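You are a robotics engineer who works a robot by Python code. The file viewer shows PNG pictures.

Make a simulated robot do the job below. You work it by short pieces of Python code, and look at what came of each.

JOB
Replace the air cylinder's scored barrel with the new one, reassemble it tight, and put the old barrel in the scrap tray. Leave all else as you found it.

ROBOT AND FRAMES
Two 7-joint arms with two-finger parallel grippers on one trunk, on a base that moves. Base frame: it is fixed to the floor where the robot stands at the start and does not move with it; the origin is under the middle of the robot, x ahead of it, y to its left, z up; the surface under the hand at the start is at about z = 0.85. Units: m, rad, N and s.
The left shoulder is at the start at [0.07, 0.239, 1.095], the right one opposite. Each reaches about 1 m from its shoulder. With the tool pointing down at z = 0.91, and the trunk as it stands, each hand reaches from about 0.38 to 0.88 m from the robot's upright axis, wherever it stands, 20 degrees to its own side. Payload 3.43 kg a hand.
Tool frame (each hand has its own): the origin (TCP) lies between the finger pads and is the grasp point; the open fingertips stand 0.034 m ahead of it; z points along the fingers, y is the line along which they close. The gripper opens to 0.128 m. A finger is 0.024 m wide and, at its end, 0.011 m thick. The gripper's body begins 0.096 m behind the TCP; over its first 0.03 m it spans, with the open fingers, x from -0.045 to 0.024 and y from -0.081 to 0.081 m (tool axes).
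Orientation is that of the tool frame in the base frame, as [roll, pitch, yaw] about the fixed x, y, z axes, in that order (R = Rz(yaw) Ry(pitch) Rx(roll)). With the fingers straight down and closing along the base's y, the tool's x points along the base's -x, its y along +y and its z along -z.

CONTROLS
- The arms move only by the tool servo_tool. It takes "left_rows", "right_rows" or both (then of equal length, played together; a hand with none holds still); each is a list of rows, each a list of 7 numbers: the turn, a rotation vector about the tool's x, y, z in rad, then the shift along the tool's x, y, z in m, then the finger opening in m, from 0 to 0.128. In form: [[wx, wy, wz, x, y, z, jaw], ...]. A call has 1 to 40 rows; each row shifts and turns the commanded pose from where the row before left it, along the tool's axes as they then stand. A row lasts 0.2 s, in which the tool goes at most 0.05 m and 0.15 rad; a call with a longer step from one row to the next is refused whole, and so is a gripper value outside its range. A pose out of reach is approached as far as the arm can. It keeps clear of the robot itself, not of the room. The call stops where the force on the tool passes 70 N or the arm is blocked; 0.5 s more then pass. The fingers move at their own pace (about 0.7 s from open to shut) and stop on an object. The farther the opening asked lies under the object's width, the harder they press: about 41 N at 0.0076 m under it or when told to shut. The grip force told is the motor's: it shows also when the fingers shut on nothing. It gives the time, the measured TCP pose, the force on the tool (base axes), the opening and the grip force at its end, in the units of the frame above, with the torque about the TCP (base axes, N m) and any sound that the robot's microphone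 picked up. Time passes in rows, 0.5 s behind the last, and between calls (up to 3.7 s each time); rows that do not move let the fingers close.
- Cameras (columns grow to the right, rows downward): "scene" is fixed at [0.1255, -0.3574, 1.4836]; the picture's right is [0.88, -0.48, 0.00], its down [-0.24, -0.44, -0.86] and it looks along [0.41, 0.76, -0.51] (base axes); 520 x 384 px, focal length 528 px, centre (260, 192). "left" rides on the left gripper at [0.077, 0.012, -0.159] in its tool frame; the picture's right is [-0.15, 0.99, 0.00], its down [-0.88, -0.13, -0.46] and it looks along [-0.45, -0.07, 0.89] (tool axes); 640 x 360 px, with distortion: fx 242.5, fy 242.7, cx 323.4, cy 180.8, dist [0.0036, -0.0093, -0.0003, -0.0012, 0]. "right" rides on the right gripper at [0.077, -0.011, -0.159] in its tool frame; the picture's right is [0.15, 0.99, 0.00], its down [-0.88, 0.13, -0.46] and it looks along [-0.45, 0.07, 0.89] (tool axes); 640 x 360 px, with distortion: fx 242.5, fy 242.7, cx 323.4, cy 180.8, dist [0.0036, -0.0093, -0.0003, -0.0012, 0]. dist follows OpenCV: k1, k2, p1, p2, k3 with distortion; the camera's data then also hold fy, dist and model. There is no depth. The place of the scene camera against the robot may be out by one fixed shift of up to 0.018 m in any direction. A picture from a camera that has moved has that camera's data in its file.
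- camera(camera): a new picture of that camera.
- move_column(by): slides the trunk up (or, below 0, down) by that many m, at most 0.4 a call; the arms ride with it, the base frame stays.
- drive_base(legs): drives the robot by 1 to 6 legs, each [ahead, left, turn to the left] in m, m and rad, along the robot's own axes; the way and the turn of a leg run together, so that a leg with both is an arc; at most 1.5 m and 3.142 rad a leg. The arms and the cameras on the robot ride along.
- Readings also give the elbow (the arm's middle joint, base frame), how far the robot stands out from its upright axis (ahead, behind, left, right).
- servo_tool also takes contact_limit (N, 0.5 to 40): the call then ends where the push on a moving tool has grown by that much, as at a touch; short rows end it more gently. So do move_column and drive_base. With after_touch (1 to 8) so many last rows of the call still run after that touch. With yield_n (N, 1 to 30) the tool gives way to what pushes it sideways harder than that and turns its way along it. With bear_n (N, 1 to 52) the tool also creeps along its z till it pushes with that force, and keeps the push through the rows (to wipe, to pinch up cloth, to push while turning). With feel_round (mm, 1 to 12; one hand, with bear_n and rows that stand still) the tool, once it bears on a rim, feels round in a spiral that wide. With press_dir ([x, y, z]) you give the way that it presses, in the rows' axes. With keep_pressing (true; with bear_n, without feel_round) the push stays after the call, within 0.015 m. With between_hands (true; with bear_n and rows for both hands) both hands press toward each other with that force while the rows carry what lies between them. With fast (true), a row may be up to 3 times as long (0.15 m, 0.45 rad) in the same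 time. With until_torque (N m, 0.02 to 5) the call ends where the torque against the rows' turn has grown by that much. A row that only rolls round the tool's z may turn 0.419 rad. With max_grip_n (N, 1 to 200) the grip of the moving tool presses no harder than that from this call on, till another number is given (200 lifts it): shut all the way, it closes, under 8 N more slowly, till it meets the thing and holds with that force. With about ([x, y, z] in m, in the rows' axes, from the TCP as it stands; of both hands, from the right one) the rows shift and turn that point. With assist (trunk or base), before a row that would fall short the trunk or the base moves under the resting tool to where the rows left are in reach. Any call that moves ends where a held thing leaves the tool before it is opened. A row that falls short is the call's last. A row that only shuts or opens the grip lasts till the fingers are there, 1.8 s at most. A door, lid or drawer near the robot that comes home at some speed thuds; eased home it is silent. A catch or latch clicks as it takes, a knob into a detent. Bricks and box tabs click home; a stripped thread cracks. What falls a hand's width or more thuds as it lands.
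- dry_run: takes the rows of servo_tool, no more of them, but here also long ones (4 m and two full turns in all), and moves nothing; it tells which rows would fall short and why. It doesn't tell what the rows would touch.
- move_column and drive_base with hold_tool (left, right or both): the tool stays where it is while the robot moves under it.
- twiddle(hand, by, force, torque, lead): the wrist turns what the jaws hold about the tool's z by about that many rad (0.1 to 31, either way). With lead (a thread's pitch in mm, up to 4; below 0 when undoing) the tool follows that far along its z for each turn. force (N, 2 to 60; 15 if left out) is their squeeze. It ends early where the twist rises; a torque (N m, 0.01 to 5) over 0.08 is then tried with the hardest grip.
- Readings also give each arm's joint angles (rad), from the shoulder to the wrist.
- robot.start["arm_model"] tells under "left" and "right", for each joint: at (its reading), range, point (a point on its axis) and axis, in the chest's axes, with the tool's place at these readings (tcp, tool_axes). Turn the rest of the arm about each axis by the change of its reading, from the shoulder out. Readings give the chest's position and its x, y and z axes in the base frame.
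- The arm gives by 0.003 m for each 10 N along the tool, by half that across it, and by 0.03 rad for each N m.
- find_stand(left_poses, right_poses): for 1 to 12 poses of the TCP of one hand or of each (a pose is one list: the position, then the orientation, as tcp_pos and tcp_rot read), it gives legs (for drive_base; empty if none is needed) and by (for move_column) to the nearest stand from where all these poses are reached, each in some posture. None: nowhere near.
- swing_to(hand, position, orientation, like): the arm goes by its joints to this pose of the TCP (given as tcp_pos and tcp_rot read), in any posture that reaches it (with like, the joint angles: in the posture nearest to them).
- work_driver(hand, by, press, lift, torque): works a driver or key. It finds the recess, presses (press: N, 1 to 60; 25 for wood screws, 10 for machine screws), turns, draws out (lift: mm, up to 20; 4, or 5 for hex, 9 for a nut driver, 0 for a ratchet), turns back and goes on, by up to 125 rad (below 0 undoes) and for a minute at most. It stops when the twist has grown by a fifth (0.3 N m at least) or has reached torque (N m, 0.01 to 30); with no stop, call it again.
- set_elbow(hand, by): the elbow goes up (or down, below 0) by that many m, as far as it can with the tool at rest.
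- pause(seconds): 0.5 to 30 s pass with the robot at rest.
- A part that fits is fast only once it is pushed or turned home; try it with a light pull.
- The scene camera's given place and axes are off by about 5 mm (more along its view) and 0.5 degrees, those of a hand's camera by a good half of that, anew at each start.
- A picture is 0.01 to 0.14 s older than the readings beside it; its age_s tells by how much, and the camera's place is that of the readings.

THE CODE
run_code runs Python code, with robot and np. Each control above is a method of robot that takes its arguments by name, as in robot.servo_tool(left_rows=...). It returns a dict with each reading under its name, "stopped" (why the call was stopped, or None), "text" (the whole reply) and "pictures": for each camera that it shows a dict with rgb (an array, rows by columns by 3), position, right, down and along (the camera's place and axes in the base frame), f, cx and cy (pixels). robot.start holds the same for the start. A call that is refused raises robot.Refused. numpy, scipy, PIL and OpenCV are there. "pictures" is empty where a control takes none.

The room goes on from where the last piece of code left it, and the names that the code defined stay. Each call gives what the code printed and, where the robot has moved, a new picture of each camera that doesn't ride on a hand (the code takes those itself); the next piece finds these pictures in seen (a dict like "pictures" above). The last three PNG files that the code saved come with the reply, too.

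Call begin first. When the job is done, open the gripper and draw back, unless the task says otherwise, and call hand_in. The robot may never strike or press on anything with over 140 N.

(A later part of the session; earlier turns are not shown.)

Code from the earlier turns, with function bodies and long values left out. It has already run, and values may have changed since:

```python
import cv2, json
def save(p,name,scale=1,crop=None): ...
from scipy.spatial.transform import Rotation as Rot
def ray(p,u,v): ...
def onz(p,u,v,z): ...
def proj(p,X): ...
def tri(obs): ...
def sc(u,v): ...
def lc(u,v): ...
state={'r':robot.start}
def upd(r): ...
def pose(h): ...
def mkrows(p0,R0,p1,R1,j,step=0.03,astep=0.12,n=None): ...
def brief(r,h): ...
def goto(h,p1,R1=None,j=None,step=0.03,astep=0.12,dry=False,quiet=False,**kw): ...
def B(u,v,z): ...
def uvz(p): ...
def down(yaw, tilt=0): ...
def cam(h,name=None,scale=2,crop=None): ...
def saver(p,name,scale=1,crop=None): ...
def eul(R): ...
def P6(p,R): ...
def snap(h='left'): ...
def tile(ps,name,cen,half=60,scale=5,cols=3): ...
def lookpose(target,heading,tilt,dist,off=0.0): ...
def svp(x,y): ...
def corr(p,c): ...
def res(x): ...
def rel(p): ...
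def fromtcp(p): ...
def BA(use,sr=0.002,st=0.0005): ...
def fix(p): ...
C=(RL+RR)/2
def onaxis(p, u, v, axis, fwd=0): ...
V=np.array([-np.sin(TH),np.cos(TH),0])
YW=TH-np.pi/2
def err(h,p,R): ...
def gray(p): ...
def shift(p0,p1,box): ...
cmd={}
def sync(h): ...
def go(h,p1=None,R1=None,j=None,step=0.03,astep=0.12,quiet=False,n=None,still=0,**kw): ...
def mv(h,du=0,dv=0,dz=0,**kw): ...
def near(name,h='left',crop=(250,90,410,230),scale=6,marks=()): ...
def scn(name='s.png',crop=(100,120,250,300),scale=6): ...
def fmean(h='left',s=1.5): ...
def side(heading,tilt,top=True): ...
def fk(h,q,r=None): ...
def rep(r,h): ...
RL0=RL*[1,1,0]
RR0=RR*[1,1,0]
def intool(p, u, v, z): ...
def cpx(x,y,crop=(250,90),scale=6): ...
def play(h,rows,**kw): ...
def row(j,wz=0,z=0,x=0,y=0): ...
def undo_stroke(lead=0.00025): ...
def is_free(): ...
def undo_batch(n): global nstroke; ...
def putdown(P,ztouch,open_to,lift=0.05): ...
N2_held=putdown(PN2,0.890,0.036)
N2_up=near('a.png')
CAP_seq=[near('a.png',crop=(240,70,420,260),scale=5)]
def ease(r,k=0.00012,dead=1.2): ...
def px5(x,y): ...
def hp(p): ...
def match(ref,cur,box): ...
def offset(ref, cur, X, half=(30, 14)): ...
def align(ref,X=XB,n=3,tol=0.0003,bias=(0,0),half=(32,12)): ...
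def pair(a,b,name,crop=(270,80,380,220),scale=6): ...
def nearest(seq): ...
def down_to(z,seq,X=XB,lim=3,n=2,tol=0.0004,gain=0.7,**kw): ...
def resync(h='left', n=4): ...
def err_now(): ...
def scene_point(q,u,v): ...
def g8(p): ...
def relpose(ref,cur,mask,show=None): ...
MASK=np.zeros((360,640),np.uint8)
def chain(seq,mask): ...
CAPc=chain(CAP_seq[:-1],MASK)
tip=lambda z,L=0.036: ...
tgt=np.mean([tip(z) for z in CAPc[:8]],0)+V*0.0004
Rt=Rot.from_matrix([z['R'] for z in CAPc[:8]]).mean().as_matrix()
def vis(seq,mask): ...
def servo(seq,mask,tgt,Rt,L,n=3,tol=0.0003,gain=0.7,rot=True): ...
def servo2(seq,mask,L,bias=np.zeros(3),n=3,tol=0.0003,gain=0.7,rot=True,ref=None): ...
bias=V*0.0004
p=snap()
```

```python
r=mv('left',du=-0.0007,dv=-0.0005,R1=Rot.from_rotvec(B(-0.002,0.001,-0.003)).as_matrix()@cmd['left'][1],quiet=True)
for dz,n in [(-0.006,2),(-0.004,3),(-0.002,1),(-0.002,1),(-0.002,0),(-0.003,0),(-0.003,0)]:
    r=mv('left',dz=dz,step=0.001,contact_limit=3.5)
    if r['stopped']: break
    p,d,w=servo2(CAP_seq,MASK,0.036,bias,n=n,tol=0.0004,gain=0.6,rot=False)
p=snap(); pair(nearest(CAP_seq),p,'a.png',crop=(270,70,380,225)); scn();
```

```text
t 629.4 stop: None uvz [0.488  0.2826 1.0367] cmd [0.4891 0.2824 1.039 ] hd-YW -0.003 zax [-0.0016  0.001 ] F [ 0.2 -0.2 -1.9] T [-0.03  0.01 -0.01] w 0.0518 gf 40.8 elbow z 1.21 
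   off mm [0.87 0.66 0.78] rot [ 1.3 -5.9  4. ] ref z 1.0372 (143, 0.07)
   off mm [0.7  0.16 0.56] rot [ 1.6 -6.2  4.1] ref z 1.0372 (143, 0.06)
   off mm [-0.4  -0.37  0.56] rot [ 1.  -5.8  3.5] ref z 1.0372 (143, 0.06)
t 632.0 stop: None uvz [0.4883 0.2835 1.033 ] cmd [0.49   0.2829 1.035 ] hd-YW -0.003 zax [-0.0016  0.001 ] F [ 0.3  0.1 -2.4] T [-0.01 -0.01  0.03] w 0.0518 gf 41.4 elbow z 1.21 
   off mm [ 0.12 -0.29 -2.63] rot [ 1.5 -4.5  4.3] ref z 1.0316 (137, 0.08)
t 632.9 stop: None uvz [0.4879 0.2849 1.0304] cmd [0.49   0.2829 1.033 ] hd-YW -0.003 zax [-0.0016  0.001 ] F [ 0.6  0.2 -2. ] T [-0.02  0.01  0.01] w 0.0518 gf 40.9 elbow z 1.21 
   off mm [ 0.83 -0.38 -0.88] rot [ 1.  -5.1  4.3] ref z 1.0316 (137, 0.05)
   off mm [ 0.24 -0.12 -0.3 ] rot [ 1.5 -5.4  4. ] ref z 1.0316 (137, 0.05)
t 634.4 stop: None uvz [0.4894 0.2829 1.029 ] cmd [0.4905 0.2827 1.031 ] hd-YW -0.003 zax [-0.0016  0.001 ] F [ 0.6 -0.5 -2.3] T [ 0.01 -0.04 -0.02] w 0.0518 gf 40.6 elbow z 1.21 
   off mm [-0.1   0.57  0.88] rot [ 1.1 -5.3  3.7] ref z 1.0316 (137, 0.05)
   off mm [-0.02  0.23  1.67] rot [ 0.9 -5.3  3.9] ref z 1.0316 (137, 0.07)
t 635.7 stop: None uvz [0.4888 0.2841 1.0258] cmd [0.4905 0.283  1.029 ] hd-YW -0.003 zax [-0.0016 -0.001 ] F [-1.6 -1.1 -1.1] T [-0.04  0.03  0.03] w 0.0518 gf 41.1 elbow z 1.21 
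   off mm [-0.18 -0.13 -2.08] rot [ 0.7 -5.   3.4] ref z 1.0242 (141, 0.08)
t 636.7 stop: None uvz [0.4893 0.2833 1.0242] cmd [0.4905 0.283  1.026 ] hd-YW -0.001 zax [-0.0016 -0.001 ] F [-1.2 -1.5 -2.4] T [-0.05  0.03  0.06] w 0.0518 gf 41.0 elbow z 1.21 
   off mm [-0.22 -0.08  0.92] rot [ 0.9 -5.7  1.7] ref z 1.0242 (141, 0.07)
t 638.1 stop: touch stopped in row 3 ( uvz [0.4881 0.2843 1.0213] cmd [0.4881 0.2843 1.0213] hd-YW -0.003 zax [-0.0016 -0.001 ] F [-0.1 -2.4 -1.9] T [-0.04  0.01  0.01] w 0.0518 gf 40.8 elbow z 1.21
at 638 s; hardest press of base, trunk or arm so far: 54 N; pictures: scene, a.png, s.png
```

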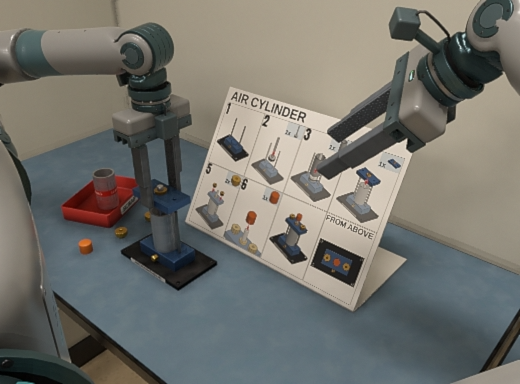

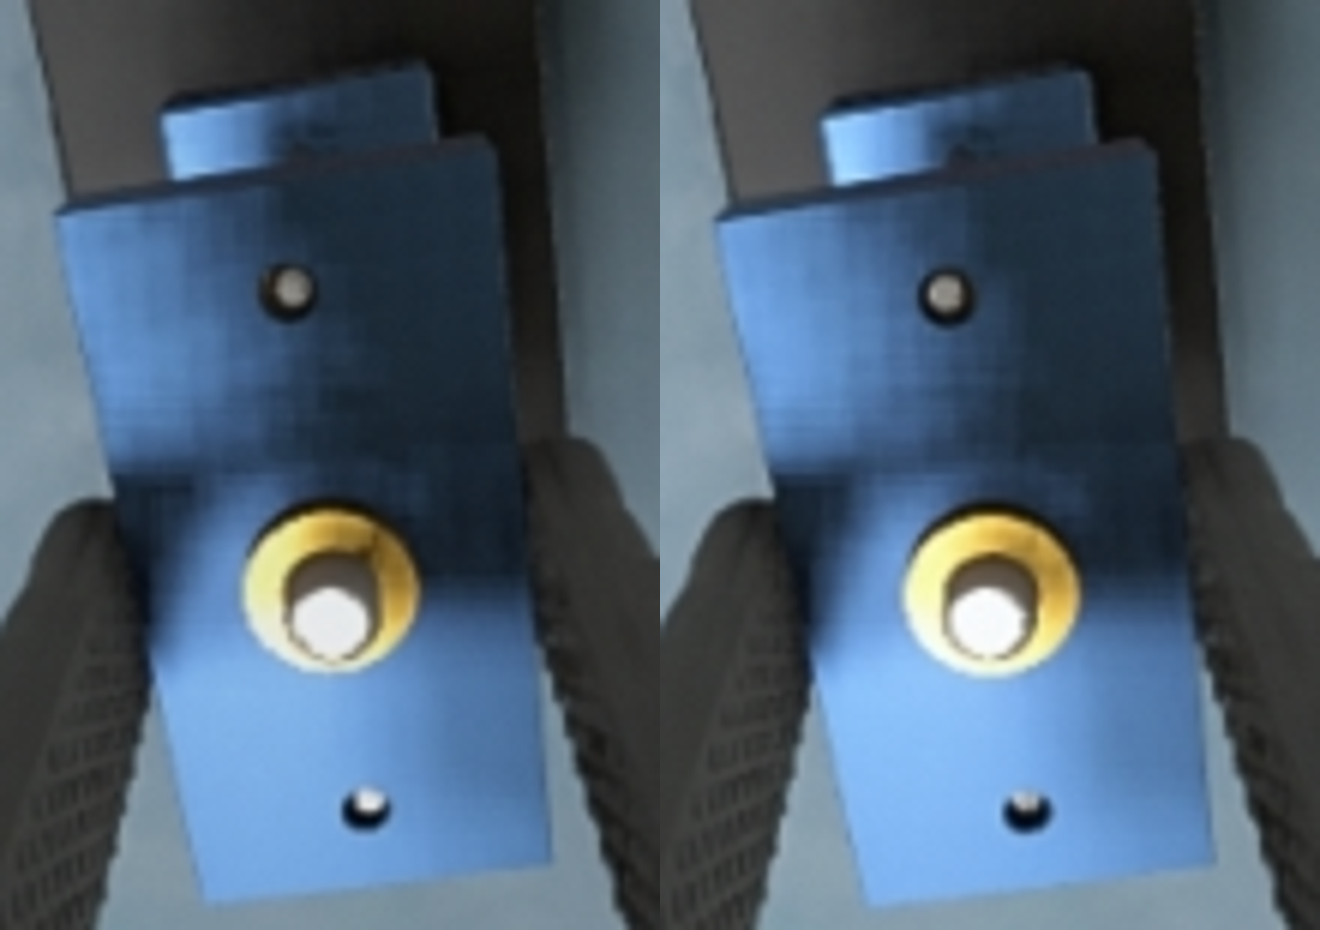

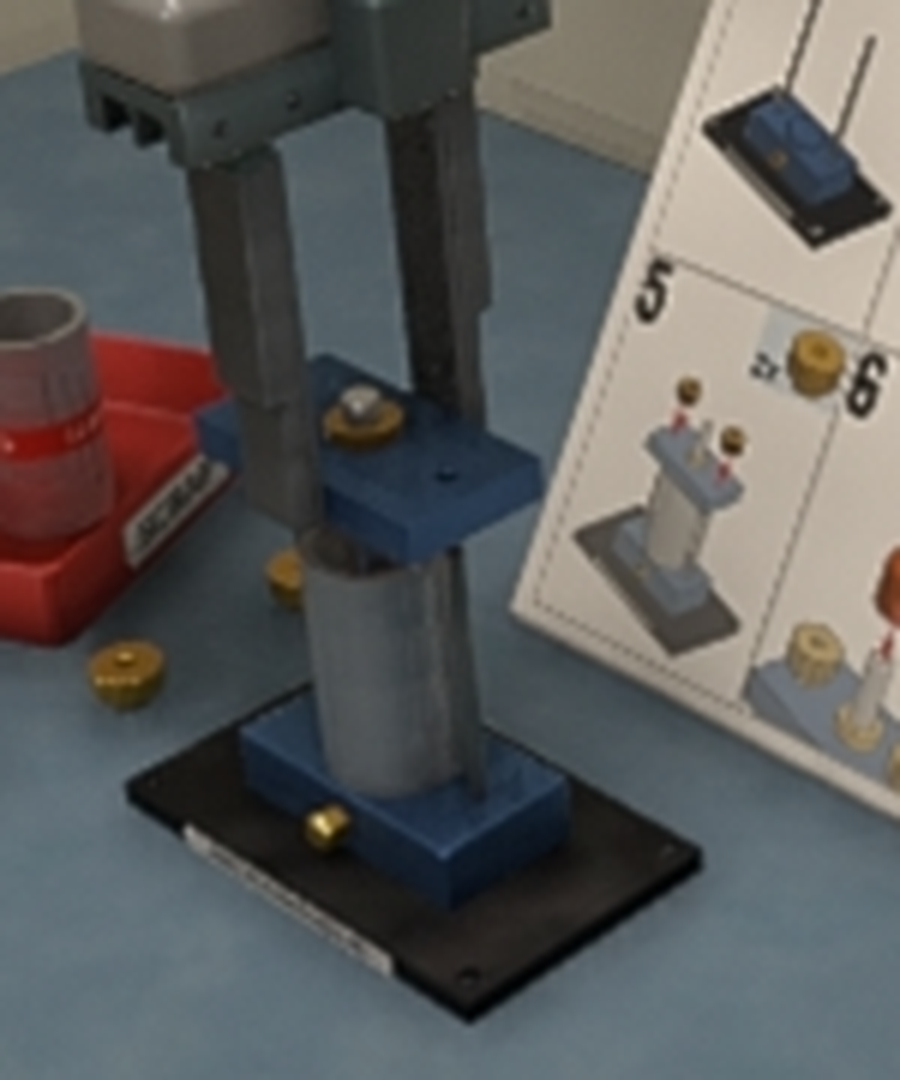

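```python
cmd['left']=(B(0.4905,0.283,1.023),cmd['left'][1])
r=mv('left',du=-0.0004,dv=-0.0005,still=3)
for dz in (-0.004,-0.004,-0.004,-0.003,-0.003,-0.003,-0.003,-0.002):
    c=ease(r); keep=cmd['left']
    r=mv('left',du=c[0],dv=c[1],dz=dz,step=0.001,still=3,contact_limit=7)
    if r['stopped']: break
    if r['left_contact_force'][2]>5: break
p,d,w=servo2(CAP_seq,MASK,0.036,bias,n=0,ref=CAP_seq[0])
pair(CAP_seq[0],p,'a.png',crop=(270,70,380,225)); scn();
```

```text
t 638.9 stop: None uvz [0.4875 0.2842 1.0214] cmd [0.4901 0.2825 1.023 ] hd-YW -0.001 zax [-0.0006  0.001 ] F [ 1.2 -1.6 -2.2] T [-0.03  0.    0.  ] w 0.0518 gf 41.1 elbow z 1.22 
t 640.7 stop: None uvz [0.4887 0.2837 1.0173] cmd [0.4902 0.2823 1.019 ] hd-YW -0.003 zax [-0.0016  0.001 ] F [-0.9  0.4 -0.9] T [ 0.02 -0.02  0.01] w 0.0518 gf 40.9 elbow z 1.21 
t 642.5 stop: None uvz [0.4885 0.2837 1.0124] cmd [0.4902 0.2823 1.015 ] hd-YW -0.001 zax [-0.0016  0.001 ] F [-0.3 -1.  -1.6] T [-0.01  0.03  0.07] w 0.0518 gf 41.0 elbow z 1.21 
t 644.3 stop: None uvz [0.4896 0.283  1.0091] cmd [0.4902 0.2823 1.011 ] hd-YW -0.001 zax [-0.0016  0.001 ] F [-1.4 -1.  -3. ] T [-0.05  0.02  0.02] w 0.0518 gf 41.1 elbow z 1.21 
t 645.9 stop: None uvz [0.4879 0.2825 1.006 ] cmd [0.4901 0.2823 1.008 ] hd-YW -0.001 zax [-0.0006  0.001 ] F [ 0.1  0.1 -1.6] T [ 0.   -0.04  0.04] w 0.0518 gf 41.0 elbow z 1.21 
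t 647.3 stop: None uvz [0.4889 0.2836 1.0021] cmd [0.4901 0.2823 1.005 ] hd-YW -0.003 zax [-0.0016 -0.001 ] F [-0.4 -0.9 -1.6] T [-0.04  0.    0.03] w 0.0518 gf 41.4 elbow z 1.21 
t 648.7 stop: None uvz [0.4888 0.2828 0.999 ] cmd [0.4901 0.2823 1.002 ] hd-YW -0.001 zax [-0.0016 -0.001 ] F [-0.1 -2.6 -0.9] T [-0.02  0.03  0.02] w 0.0518 gf 41.2 elbow z 1.21 
t 650.3 stop: None uvz [0.4889 0.2837 0.998 ] cmd [0.4901 0.282  0.999 ] hd-YW 0.000 zax [0.0016 0.003 ] F [-0.   1.1  2.3] T [-0.01 -0.05  0.01] w 0.0518 gf 40.8 elbow z 1.21 
t 651.7 stop: None uvz [0.489  0.2838 0.998 ] cmd [0.4901 0.282  0.997 ] hd-YW 0.000 zax [0.0004 0.001 ] F [-3.  0.  9.] T [-0.02 -0.02  0.07] w 0.0518 gf 40.7 elbow z 1.21 
   off mm [-0.55 -0.41  0.16] rot [ 0.3 -6.7  5.3] ref z 0.9989 (124, 0.06)
at 652 s; hardest press of base, trunk or arm so far: 54 N; pictures: scene, a.png, s.png
```

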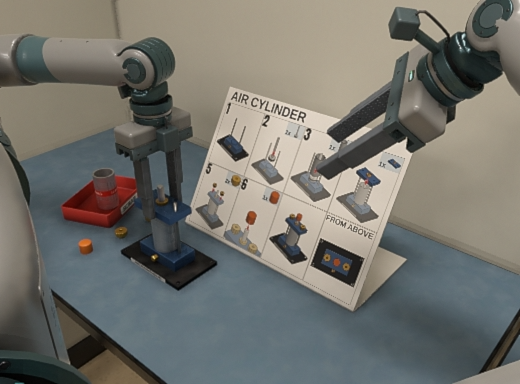

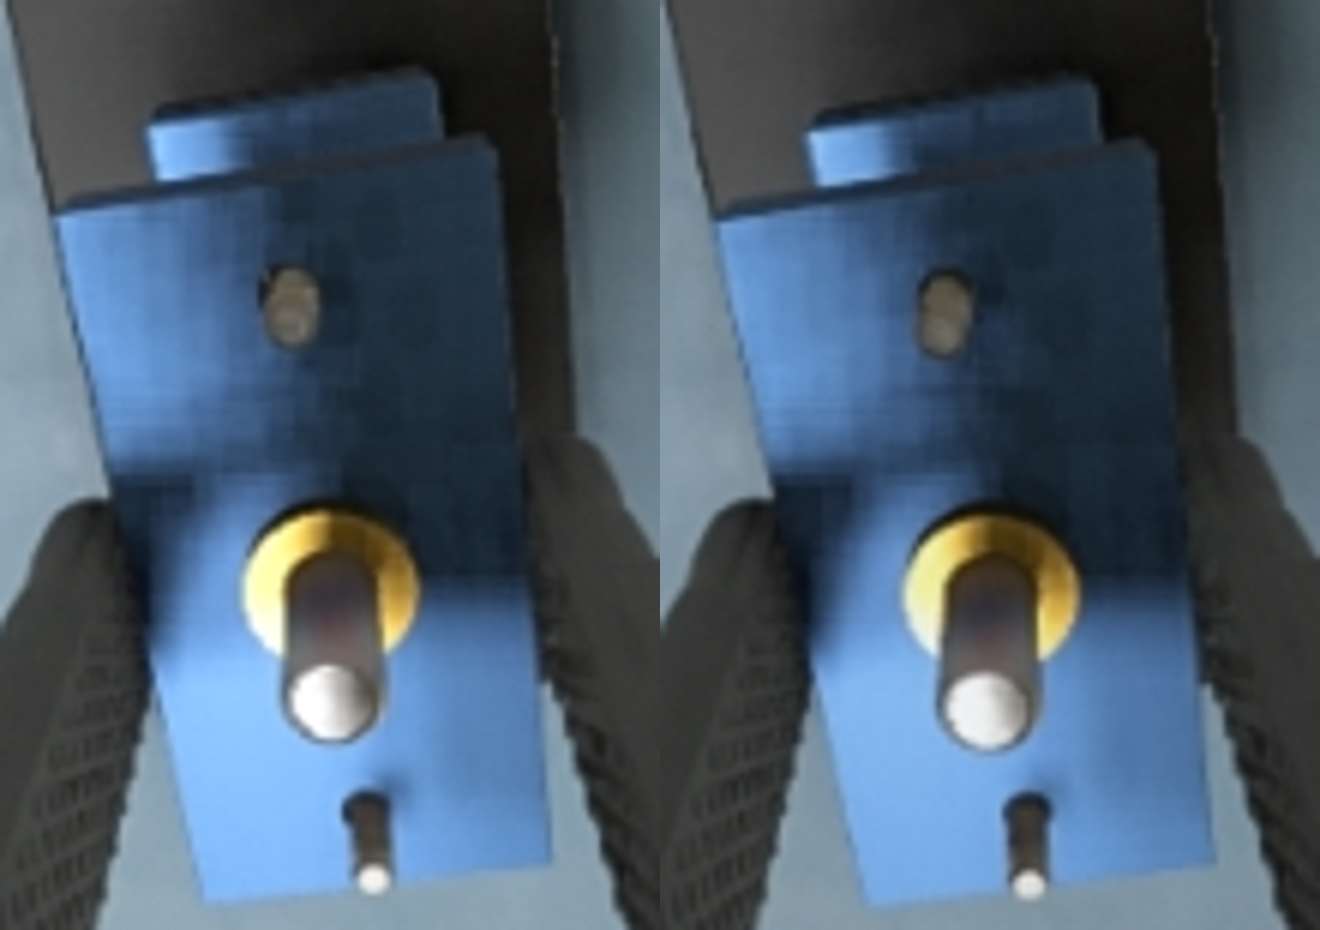

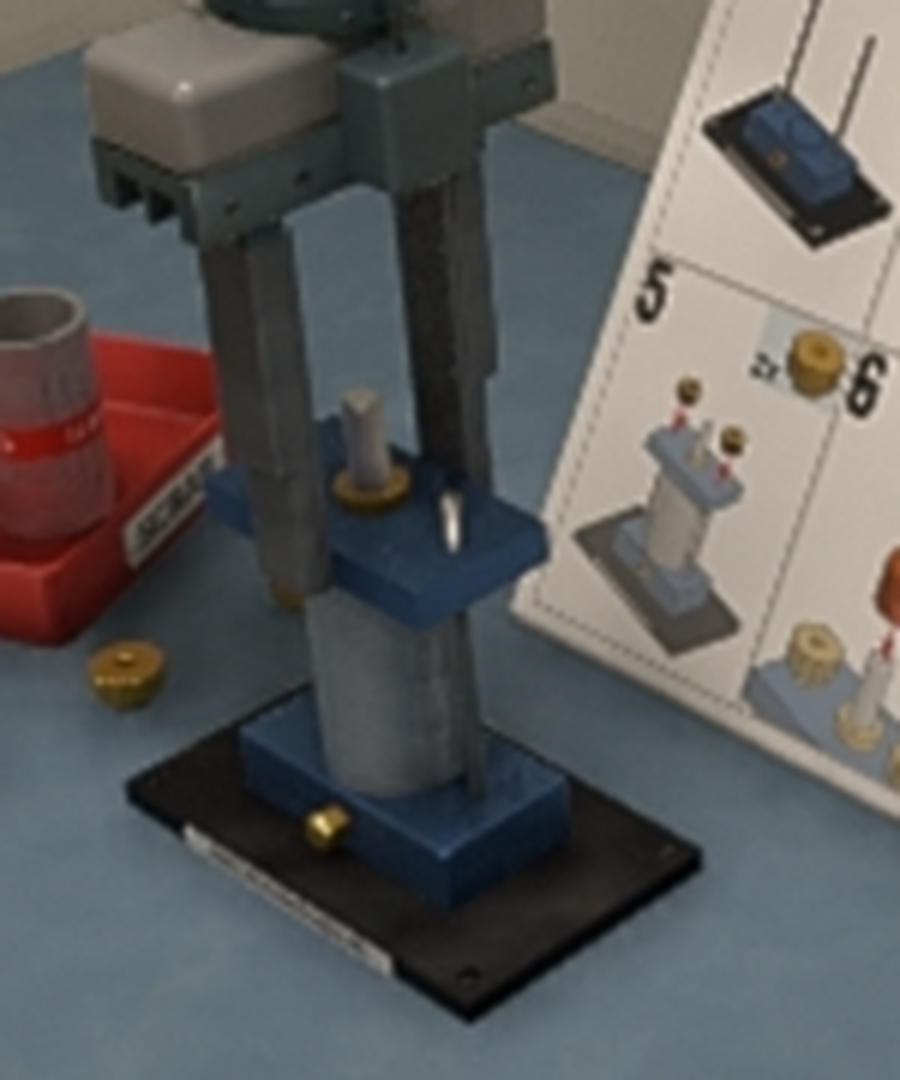

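```python
r=mv('left',dz=0.002,du=-0.0003,still=2,quiet=True)
r=go('left',j=0.056,still=1,quiet=True); r=go('left',j=0.068,still=1,quiet=True)
r=mv('left',dz=0.065,step=0.013); err_now()
cmd['left']=(cmd['left'][0]+B(-0.0012,0.0012,-0.002),cmd['left'][1])
REF={}
for nm,P in (('R',RR0),('L',RL0)):
    r=go('left',P+[0,0,1.065],down(YW),j=0.024,quiet=True); err_now()
    r=go('left',P+[0,0,1.037],step=0.007,contact_limit=3); err_now()
    REF[nm]=snap()
    r=go('left',P+[0,0,1.065],quiet=True)
pair(REF['R'],REF['L'],'a.png',crop=(285,110,365,210),scale=8)
for nm in 'RL':
    z=REF[nm]; print(nm,(proj(fix(z),np.array([z['tcp']+z['R'][:,2]*(z['tcp'][2]-0.9938)]))[0]+0.5-[285,110])*8)
```

```text
t 656.3 stop: None uvz [0.4875 0.2835 1.0614] cmd [0.4898 0.282  1.064 ] hd-YW 0.001 zax [0.0016 0.005 ] F [ 0.7 -0.8  0.6] T [-0.04  0.   -0.01] w 0.0681 gf 0.0 elbow z 1.20 
   meas-cmd [-2.3  1.6 -2.6] [ 6.  -3.2  4. ]
   meas-cmd [ 0.1 -0.7 -0.2] [ 7.  -7.6  1.4]
t 659.0 stop: None uvz [0.4889 0.2464 1.0364] cmd [0.4882 0.2467 1.037 ] hd-YW 0.001 zax [0.0076 0.005 ] F [0.1 0.4 0.4] T [0.02 0.   0.01] w 0.0238 gf 0.1 elbow z 1.18 
   meas-cmd [ 0.7 -0.3 -0.6] [ 5.  -7.6  1.4]
   meas-cmd [0.5 1.4 0.2] [ 3.  -7.6 -0.6]
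t 662.4 stop: None uvz [0.4869 0.3225 1.0379] cmd [0.4883 0.3214 1.037 ] hd-YW 0.002 zax [0.0046 0.004 ] F [ 0.1 -0.1 -0.4] T [ 0.   -0.02 -0.03] w 0.0238 gf 0.0 elbow z 1.25 
   meas-cmd [-1.4  1.1  0.9] [ 4.  -4.6  2.4]
R [323.2953 377.8532]
L [323.2585 372.9162]
at 663 s; hardest press of base, trunk or arm so far: 54 N; pictures: scene, a.png
```

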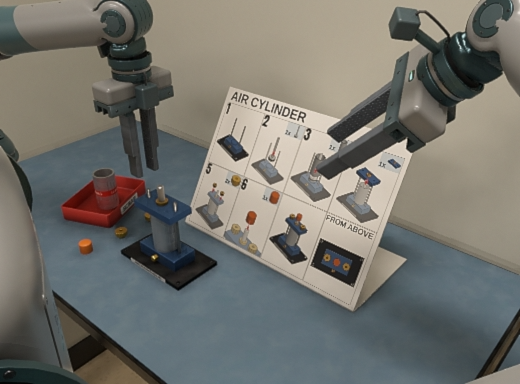

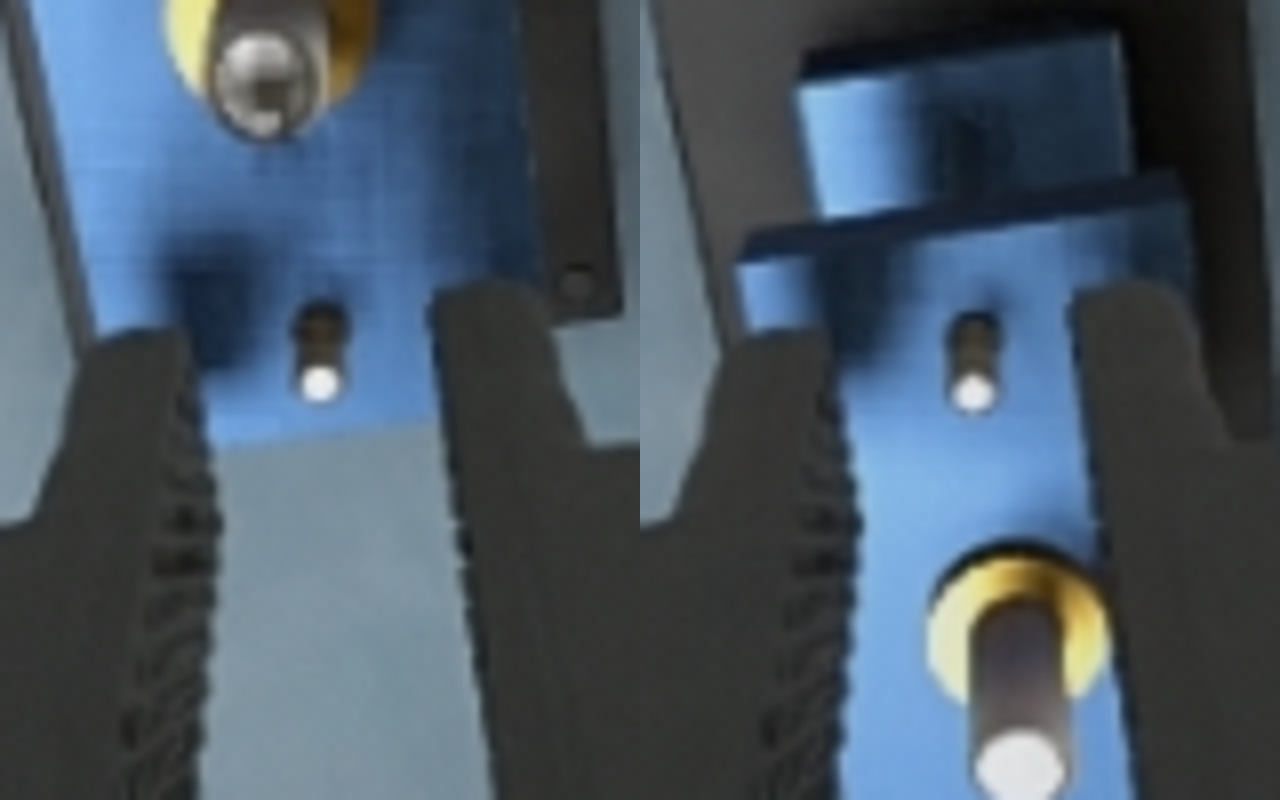

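```python
TIPW={'R':onz(fix(REF['R']),*cpx(320,383,(285,110),8),0.9938),'L':onz(fix(REF['L']),*cpx(332,393,(285,110),8),0.9938)}
for nm in 'RL': print(nm,uvz(TIPW[nm]),REF[nm]['R'].T@(TIPW[nm]-REF[nm]['tcp']))
cmd['left']=(cmd['left'][0],Rot.from_rotvec(B(0.004,-0.005,0.001)).as_matrix()@cmd['left'][1])
def hole(p,guess,rad=7):
    g=gray(p); u,v=guess
    for it in range(4):
        yy,xx=np.mgrid[0:360,0:640]; rr=np.hypot(xx-u,yy-v); m=rr<rad; ring=(rr>=rad)&(rr<rad+3)
        lo=g[m].min(); hi=np.percentile(g[ring],25)
        w=np.clip((lo+0.6*(hi-lo)-g)/(0.3*(hi-lo)),0,1)*m
        u,v=(w*xx).sum()/w.sum(),(w*yy).sum()/w.sum()
    return u,v
def pick_nut(P,ztcp,up_ref):
    r=go('left',P+[0,0,1.065],down(YW),j=0.036,quiet=True)
    r=go('left',P+[0,0,0.92],quiet=True); err_now()
    for z in (0.92,0.897,ztcp):
        r=go('left',np.r_[cmd['left'][0][:2],z],step=0.005,contact_limit=3,quiet=True)
        for i in range(4):
            p=snap(); g=proj(fix(p),p['tcp']+p['R'][:,2]*(p['tcp'][2]-0.866))[0]
            uv=hole(p,g,8); d=intool(p,*uv,0.866); print('  z',p['tcp'][2],'nut in tool',(d*1000).round(2),np.round(uv,1))
            if np.hypot(*d[:2])<(0.0004 if z==ztcp else 0.001) or i==3: break
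            mv('left',du=0.7*d[1],dv=0.7*d[0],still=1,quiet=True)
    return p
p=pick_nut(B(0.5554,0.4225,0),0.8897,N2_up)
pair(N2_held,p,'a.png',crop=(285,110,365,210),scale=8)
```

```text
R [0.4888 0.246  0.9938] [-0.0005 -0.0004  0.0426]
L [0.4877 0.3202 0.9938] [-0.0025  0.0006  0.0441]
   meas-cmd [-1.6  1.4  0.4] [-0.   2.6  3.4]
  z 0.9204 nut in tool [-2.98  0.91 54.4 ] [326.3 154.9]
  z 0.9196 nut in tool [-1.48  0.25 53.6 ] [325.4 153.8]
  z 0.9209 nut in tool [ 0.62  0.18 54.9 ] [325.  151.2]
  z 0.8965 nut in tool [ 1.33 -0.5  30.5 ] [324.1 160.6]
  z 0.8969 nut in tool [-0.35 -0.24 30.9 ] [324.7 162.2]
  z 0.8904 nut in tool [-0.39 -0.47 24.4 ] [324.5 165.4]
  z 0.8903 nut in tool [-0.31 -0.35 24.3 ] [324.6 165.3]
  z 0.888 nut in tool [ 1.83  1.   22.  ] [325.9 163.8]
  z 0.889 nut in tool [-0.04  0.42 23.  ] [325.5 165.5]
at 672 s; hardest press of base, trunk or arm so far: 54 N; pictures: scene, a.png
```

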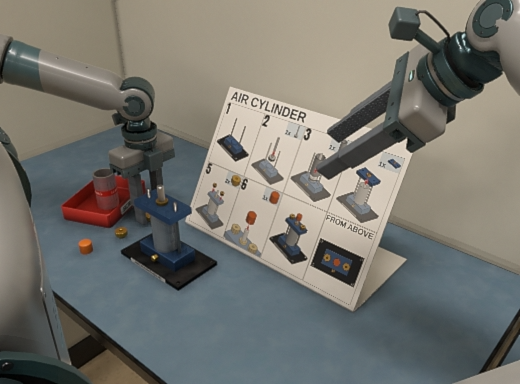

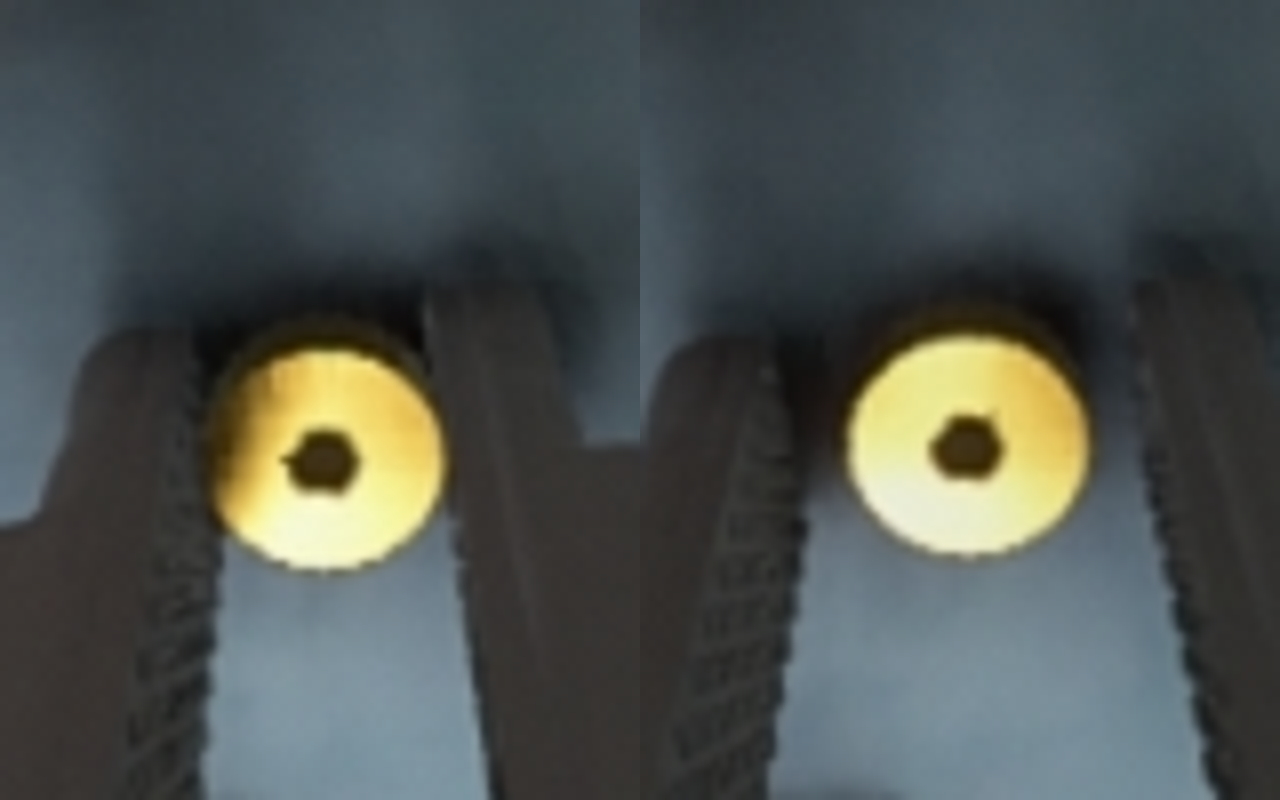

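```python
_sp=scene_point
def scene_point(q,u,v):
    X=onz(q,u,v,0.977); w=uvz(X-C)
    if abs(w[0])<0.029 and abs(w[1])<0.054:
        return X if (abs(w[0])>0.022 and abs(w[1])>0.046) else None
    return _sp(q,u,v)
MASKN=np.zeros((360,640),np.uint8)
cv2.fillPoly(MASKN,[np.int32([[240,6],[634,6],[634,230],[545,222],[415,222],[385,180],[375,150],[360,138],[290,146],[240,146]])],255)
def grip_nut():
    r=go('left',j=0.028,still=1,quiet=True); r=go('left',j=0.0,still=2,max_grip_n=200)
    assert 0.021<r['left_grip_width']<0.026
    p=snap(); depth=p['tcp'][2]-0.866
    uv=hole(p,(325,165.5),7)
    r=mv('left',dz=0.02,step=0.005,quiet=True); p2=snap(); uv2=hole(p2,uv,7); print(uv,uv2,depth)
    return uv2,depth
def nut_in_tool(p,uv,depth):
    q=fix(p); o,d=ray(q,*uv); o=p['R'].T@(o-p['tcp']); d=p['R'].T@d; return o+d*(depth-o[2])/d[2]
def nut_servo(nm,nt,n=4,tol=0.0003,gain=0.7):
    for i in range(n+1):
        p=snap(); pp,RRr,info=relpose(REF[nm],p,MASKN)
        bot=pp+RRr@(nt+[0,0,0.016]); d=uvz(TIPW[nm]-bot)
        print('   tip - nut bottom, mm',(d*1000).round(2),'tilt',(uvz(RRr[:,2])[:2]*1000).round(1),info)
        if np.linalg.norm(d[:2])<tol or i==n: return p,d
        mv('left',du=gain*d[0],dv=gain*d[1],still=1,quiet=True)
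uv,depth=grip_nut()
nt=nut_in_tool(snap(),uv,0.0232); print(nt)
r=go('left',np.r_[cmd['left'][0][:2],1.065],quiet=True)
r=go('left',RL0+[0,0,1.065],down(YW),quiet=True); err_now()
r=go('left',RL0+[0,0,1.039],step=0.005,contact_limit=3); err_now()
p,d=nut_servo('L',nt)
pair(REF['L'],p,'a.png',crop=(285,110,365,210),scale=8); scn();
```

```text
t 674.2 stop: None uvz [0.5553 0.4213 0.8889] cmd [0.556  0.4211 0.8897] hd-YW 0.001 zax [-0.0046 -0.001 ] F [-0.1  1.2  0.6] T [-0.02  0.01  0.  ] w 0.0232 gf 40.9 elbow z 1.25 
(np.float64(324.8607074998351), np.float64(166.2598183330228)) (np.float64(324.85760299303837), np.float64(166.26071081999368)) 0.02290000000000003
[-0.0007 -0.0002  0.0232]
   meas-cmd [-2.  -0.   0.9] [1.  4.6 1.4]
t 680.8 stop: None uvz [0.4875 0.3215 1.04  ] cmd [0.4883 0.3214 1.039 ] hd-YW 0.001 zax [-0.0046 -0.001 ] F [-0.   0.2 -0.4] T [-0.02 -0.    0.01] w 0.0232 gf 40.7 elbow z 1.26 
   meas-cmd [-0.8  0.1  1. ] [-1.   4.6  1.4]
   tip - nut bottom, mm [ 0.66 -0.47 -7.05] tilt [-3.7 -2.9] (117, 0.09)
   tip - nut bottom, mm [ 0.28 -0.53 -6.55] tilt [-3.3 -2.7] (117, 0.08)
   tip - nut bottom, mm [ 0.21 -0.54 -6.57] tilt [-3.  -2.5] (117, 0.08)
   tip - nut bottom, mm [-0.29  0.67 -7.12] tilt [-3.6 -2.5] (117, 0.1)
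   tip - nut bottom, mm [-0.37  0.19 -6.88] tilt [-2.6 -3.8] (117, 0.1)
at 683 s; hardest press of base, trunk or arm so far: 54 N; pictures: scene, a.png, s.png
```

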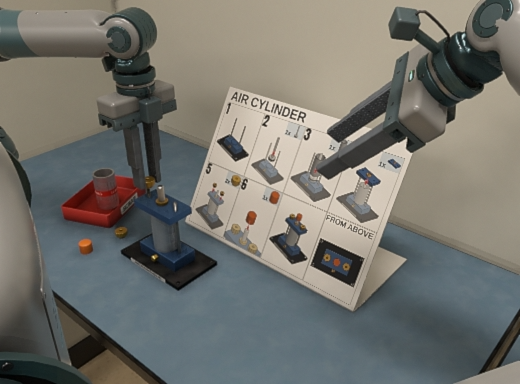

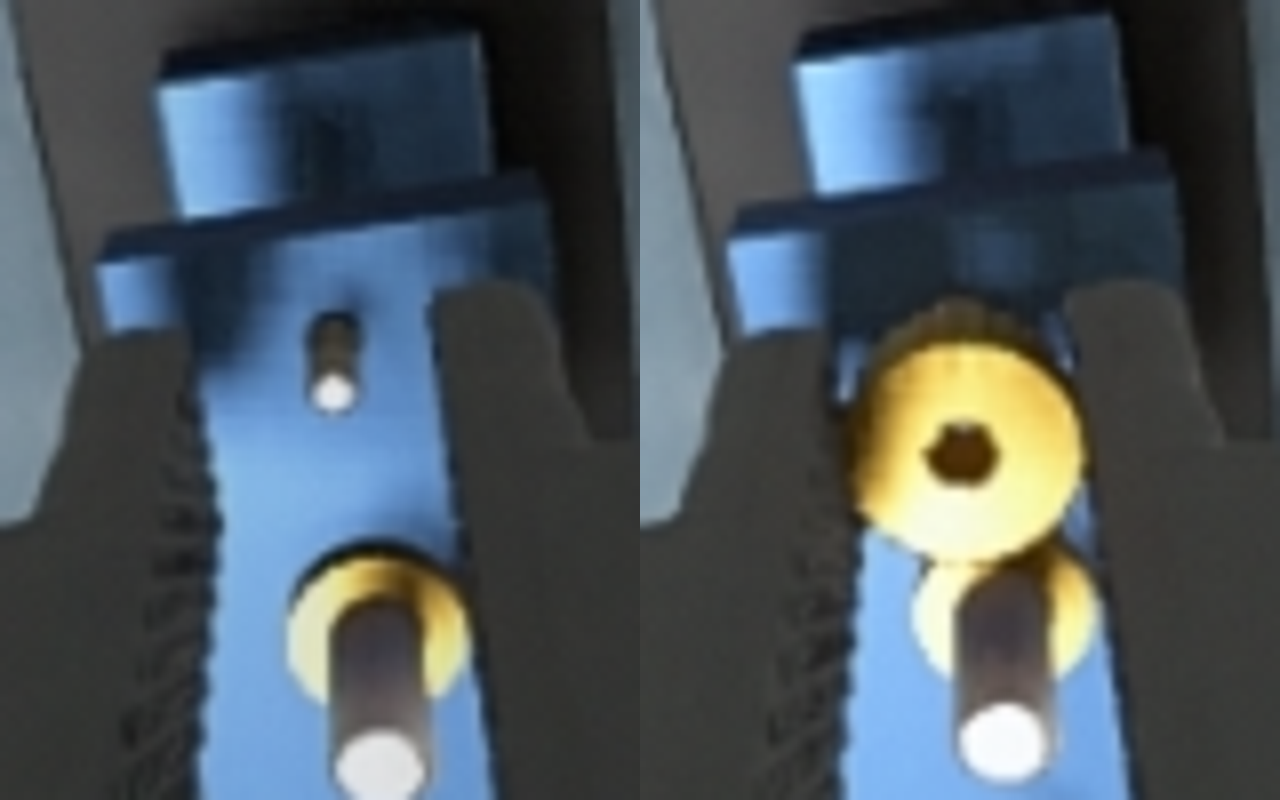

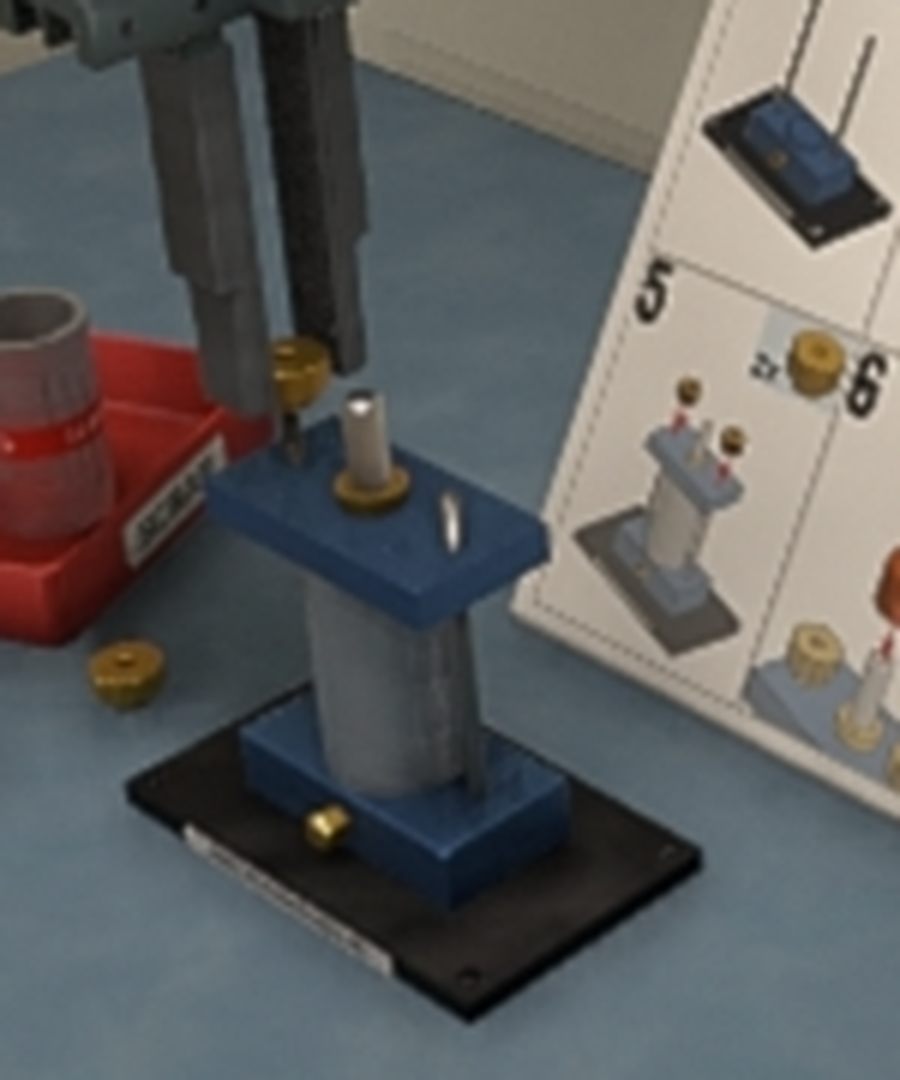

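```python
def lower_nut(nm,nt,first):
    r=mv('left',dz=-first,step=0.001,contact_limit=3)
    if r['stopped']: return r
    p,d=nut_servo(nm,nt,n=3,tol=0.0004,gain=0.6)
    for i in range(9):
        keep=cmd['left']
        r=mv('left',dz=-0.002,step=0.001,still=2,contact_limit=3.5)
        p,d=nut_servo(nm,nt,n=0)
        if r['stopped'] or r['left_contact_force'][2]>2.5: break
        c=ease(r)
        if np.any(c): mv('left',du=c[0],dv=c[1],quiet=True)
    return r
r=lower_nut('L',nt,0.005)
p=near('a.png'); scn();
```

```text
t 684.3 stop: None uvz [0.4875 0.321  1.0345] cmd [0.4889 0.3208 1.034 ] hd-YW 0.001 zax [-0.0046  0.001 ] F [ 0.1 -0.   0.4] T [ 0.02  0.02 -0.01] w 0.0232 gf 40.8 elbow z 1.26 
   tip - nut bottom, mm [ 0.78  0.1  -2.62] tilt [-4.8 -1.3] (117, 0.08)
   tip - nut bottom, mm [ 0.42  0.45 -2.6 ] tilt [-5.  -1.9] (117, 0.08)
   tip - nut bottom, mm [ 0.3   0.03 -2.47] tilt [-4.8 -1.8] (117, 0.08)
t 686.4 stop: None uvz [0.4881 0.3229 1.0319] cmd [0.4896 0.3211 1.032 ] hd-YW 0.001 zax [-0.0046 -0.001 ] F [0.4 0.  0.5] T [0.02 0.03 0.01] w 0.0232 gf 40.6 elbow z 1.26 
   tip - nut bottom, mm [-0.32 -0.67 -0.48] tilt [-4.4 -1. ] (117, 0.08)
t 687.6 stop: None uvz [0.4889 0.322  1.0294] cmd [0.4896 0.3211 1.03  ] hd-YW 0.001 zax [-0.0066  0.001 ] F [-2.1 -0.1  0.2] T [-0.03  0.06 -0.01] w 0.0232 gf 40.9 elbow z 1.26 
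   tip - nut bottom, mm [-0.48 -0.81  1.71] tilt [-6.2  0.1] (117, 0.11)
t 689.2 stop: None uvz [0.4873 0.3223 1.028 ] cmd [0.4893 0.3211 1.028 ] hd-YW 0.002 zax [-0.0046  0.001 ] F [-0.5  2.6  1.3] T [ 0.05  0.   -0.01] w 0.0232 gf 40.7 elbow z 1.25 
   tip - nut bottom, mm [-0.21 -0.62  2.87] tilt [-4.9  2.2] (117, 0.12)
t 691.0 stop: None uvz [0.4892 0.3227 1.026 ] cmd [0.4893 0.3214 1.026 ] hd-YW 0.002 zax [-0.0056 -0.001 ] F [-0.4 -0.   0. ] T [ 0.01  0.03 -0.01] w 0.0232 gf 40.3 elbow z 1.26 
   tip - nut bottom, mm [-0.3  -0.74  5.63] tilt [-6.5  1.2] (116, 0.15)
t 692.2 stop: None uvz [0.4886 0.3224 1.0236] cmd [0.4893 0.3214 1.024 ] hd-YW 0.002 zax [-0.0046  0.001 ] F [0.2 2.6 0.7] T [0.06 0.02 0.  ] w 0.0232 gf 40.8 elbow z 1.26 
   tip - nut bottom, mm [-0.01 -0.59  7.54] tilt [-6.7  3. ] (113, 0.19)
t 694.0 stop: touch stopped in row 5 ( uvz [0.4895 0.3225 1.0208] cmd [0.4895 0.3225 1.0208] hd-YW 0.003 zax [-0.0066 -0.001 ] F [-3.3  0.5 -0.5] T [ 0.02  0.02 -0.01] w 0.0232 gf 41.1 elbow z 1.26 
   tip - nut bottom, mm [ 0.11 -1.05  9.46] tilt [-9.3  2.5] (113, 0.2)
at 694 s; hardest press of base, trunk or arm so far: 54 N; pictures: scene, a.png, s.png
```

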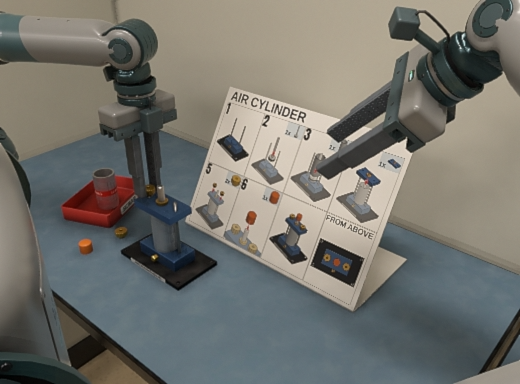

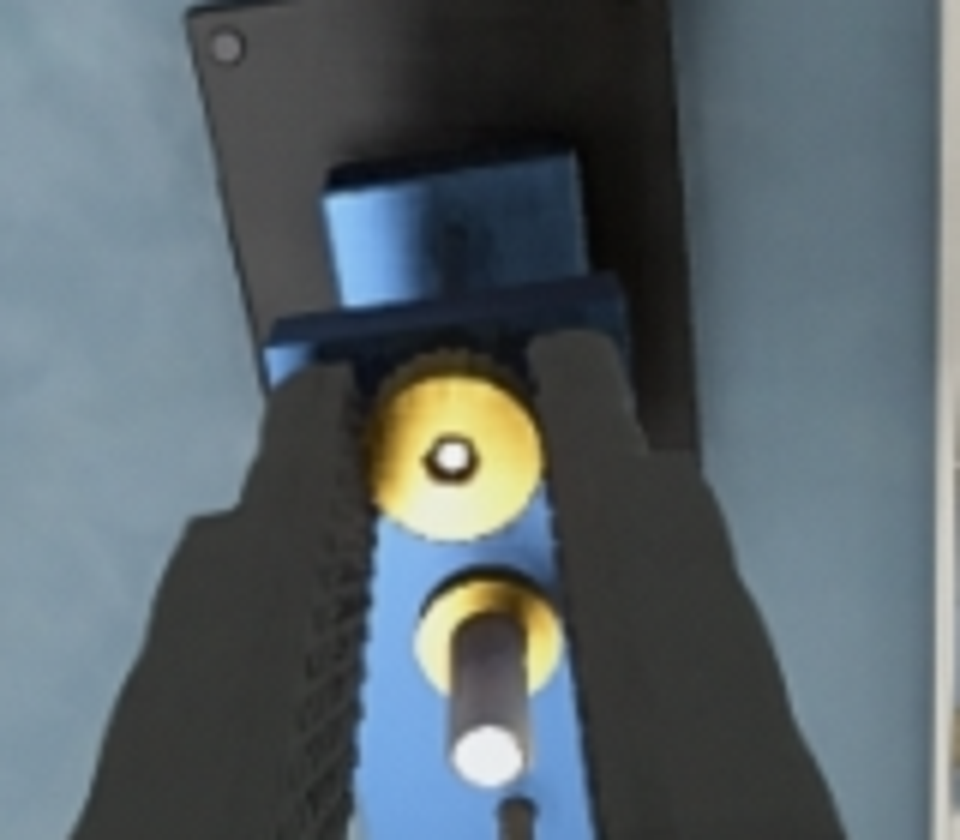

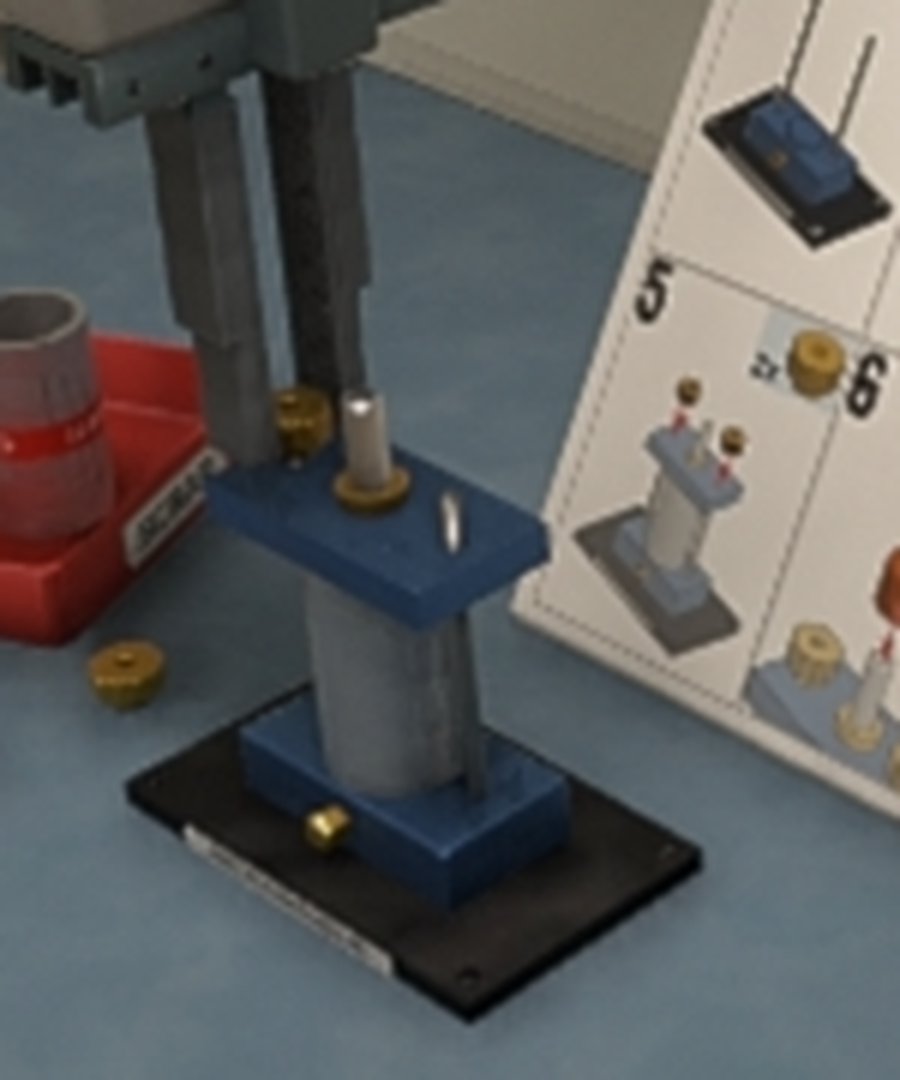

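```python
cmd['left']=(B(0.4893,0.3215,1.0218),cmd['left'][1])
r=mv('left',du=-0.0007,R1=Rot.from_rotvec(B(0,-0.002,0)).as_matrix()@cmd['left'][1],still=3)
for i in range(6):
    c=ease(r)
    r=mv('left',du=c[0],dv=c[1],dz=-0.001,still=4)
    if r['stopped'] or r['left_contact_force'][2]>3.5: break
p=near('a.png')
```

```text
t 694.9 stop: None uvz [0.4894 0.3224 1.0208] cmd [0.4886 0.3215 1.0218] hd-YW 0.001 zax [-0.0066 -0.    ] F [ 2.6  0.2 -0.6] T [0.02 0.   0.02] w 0.0232 gf 40.7 elbow z 1.26 
t 696.0 stop: None uvz [0.4894 0.3224 1.0208] cmd [0.4889 0.3215 1.0208] hd-YW 0.001 zax [-0.0046 -0.    ] F [ 2.2 -0.3  1.9] T [ 0.07 -0.02 -0.03] w 0.0232 gf 41.2 elbow z 1.26 
t 697.1 stop: None uvz [0.4894 0.3225 1.0208] cmd [0.4892 0.3215 1.0198] hd-YW 0.001 zax [-0.0046 -0.001 ] F [3.3 0.5 3.8] T [-0.09  0.01 -0.01] w 0.0232 gf 41.2 elbow z 1.26
at 697 s; hardest press of base, trunk or arm so far: 54 N; pictures: scene, a.png
```

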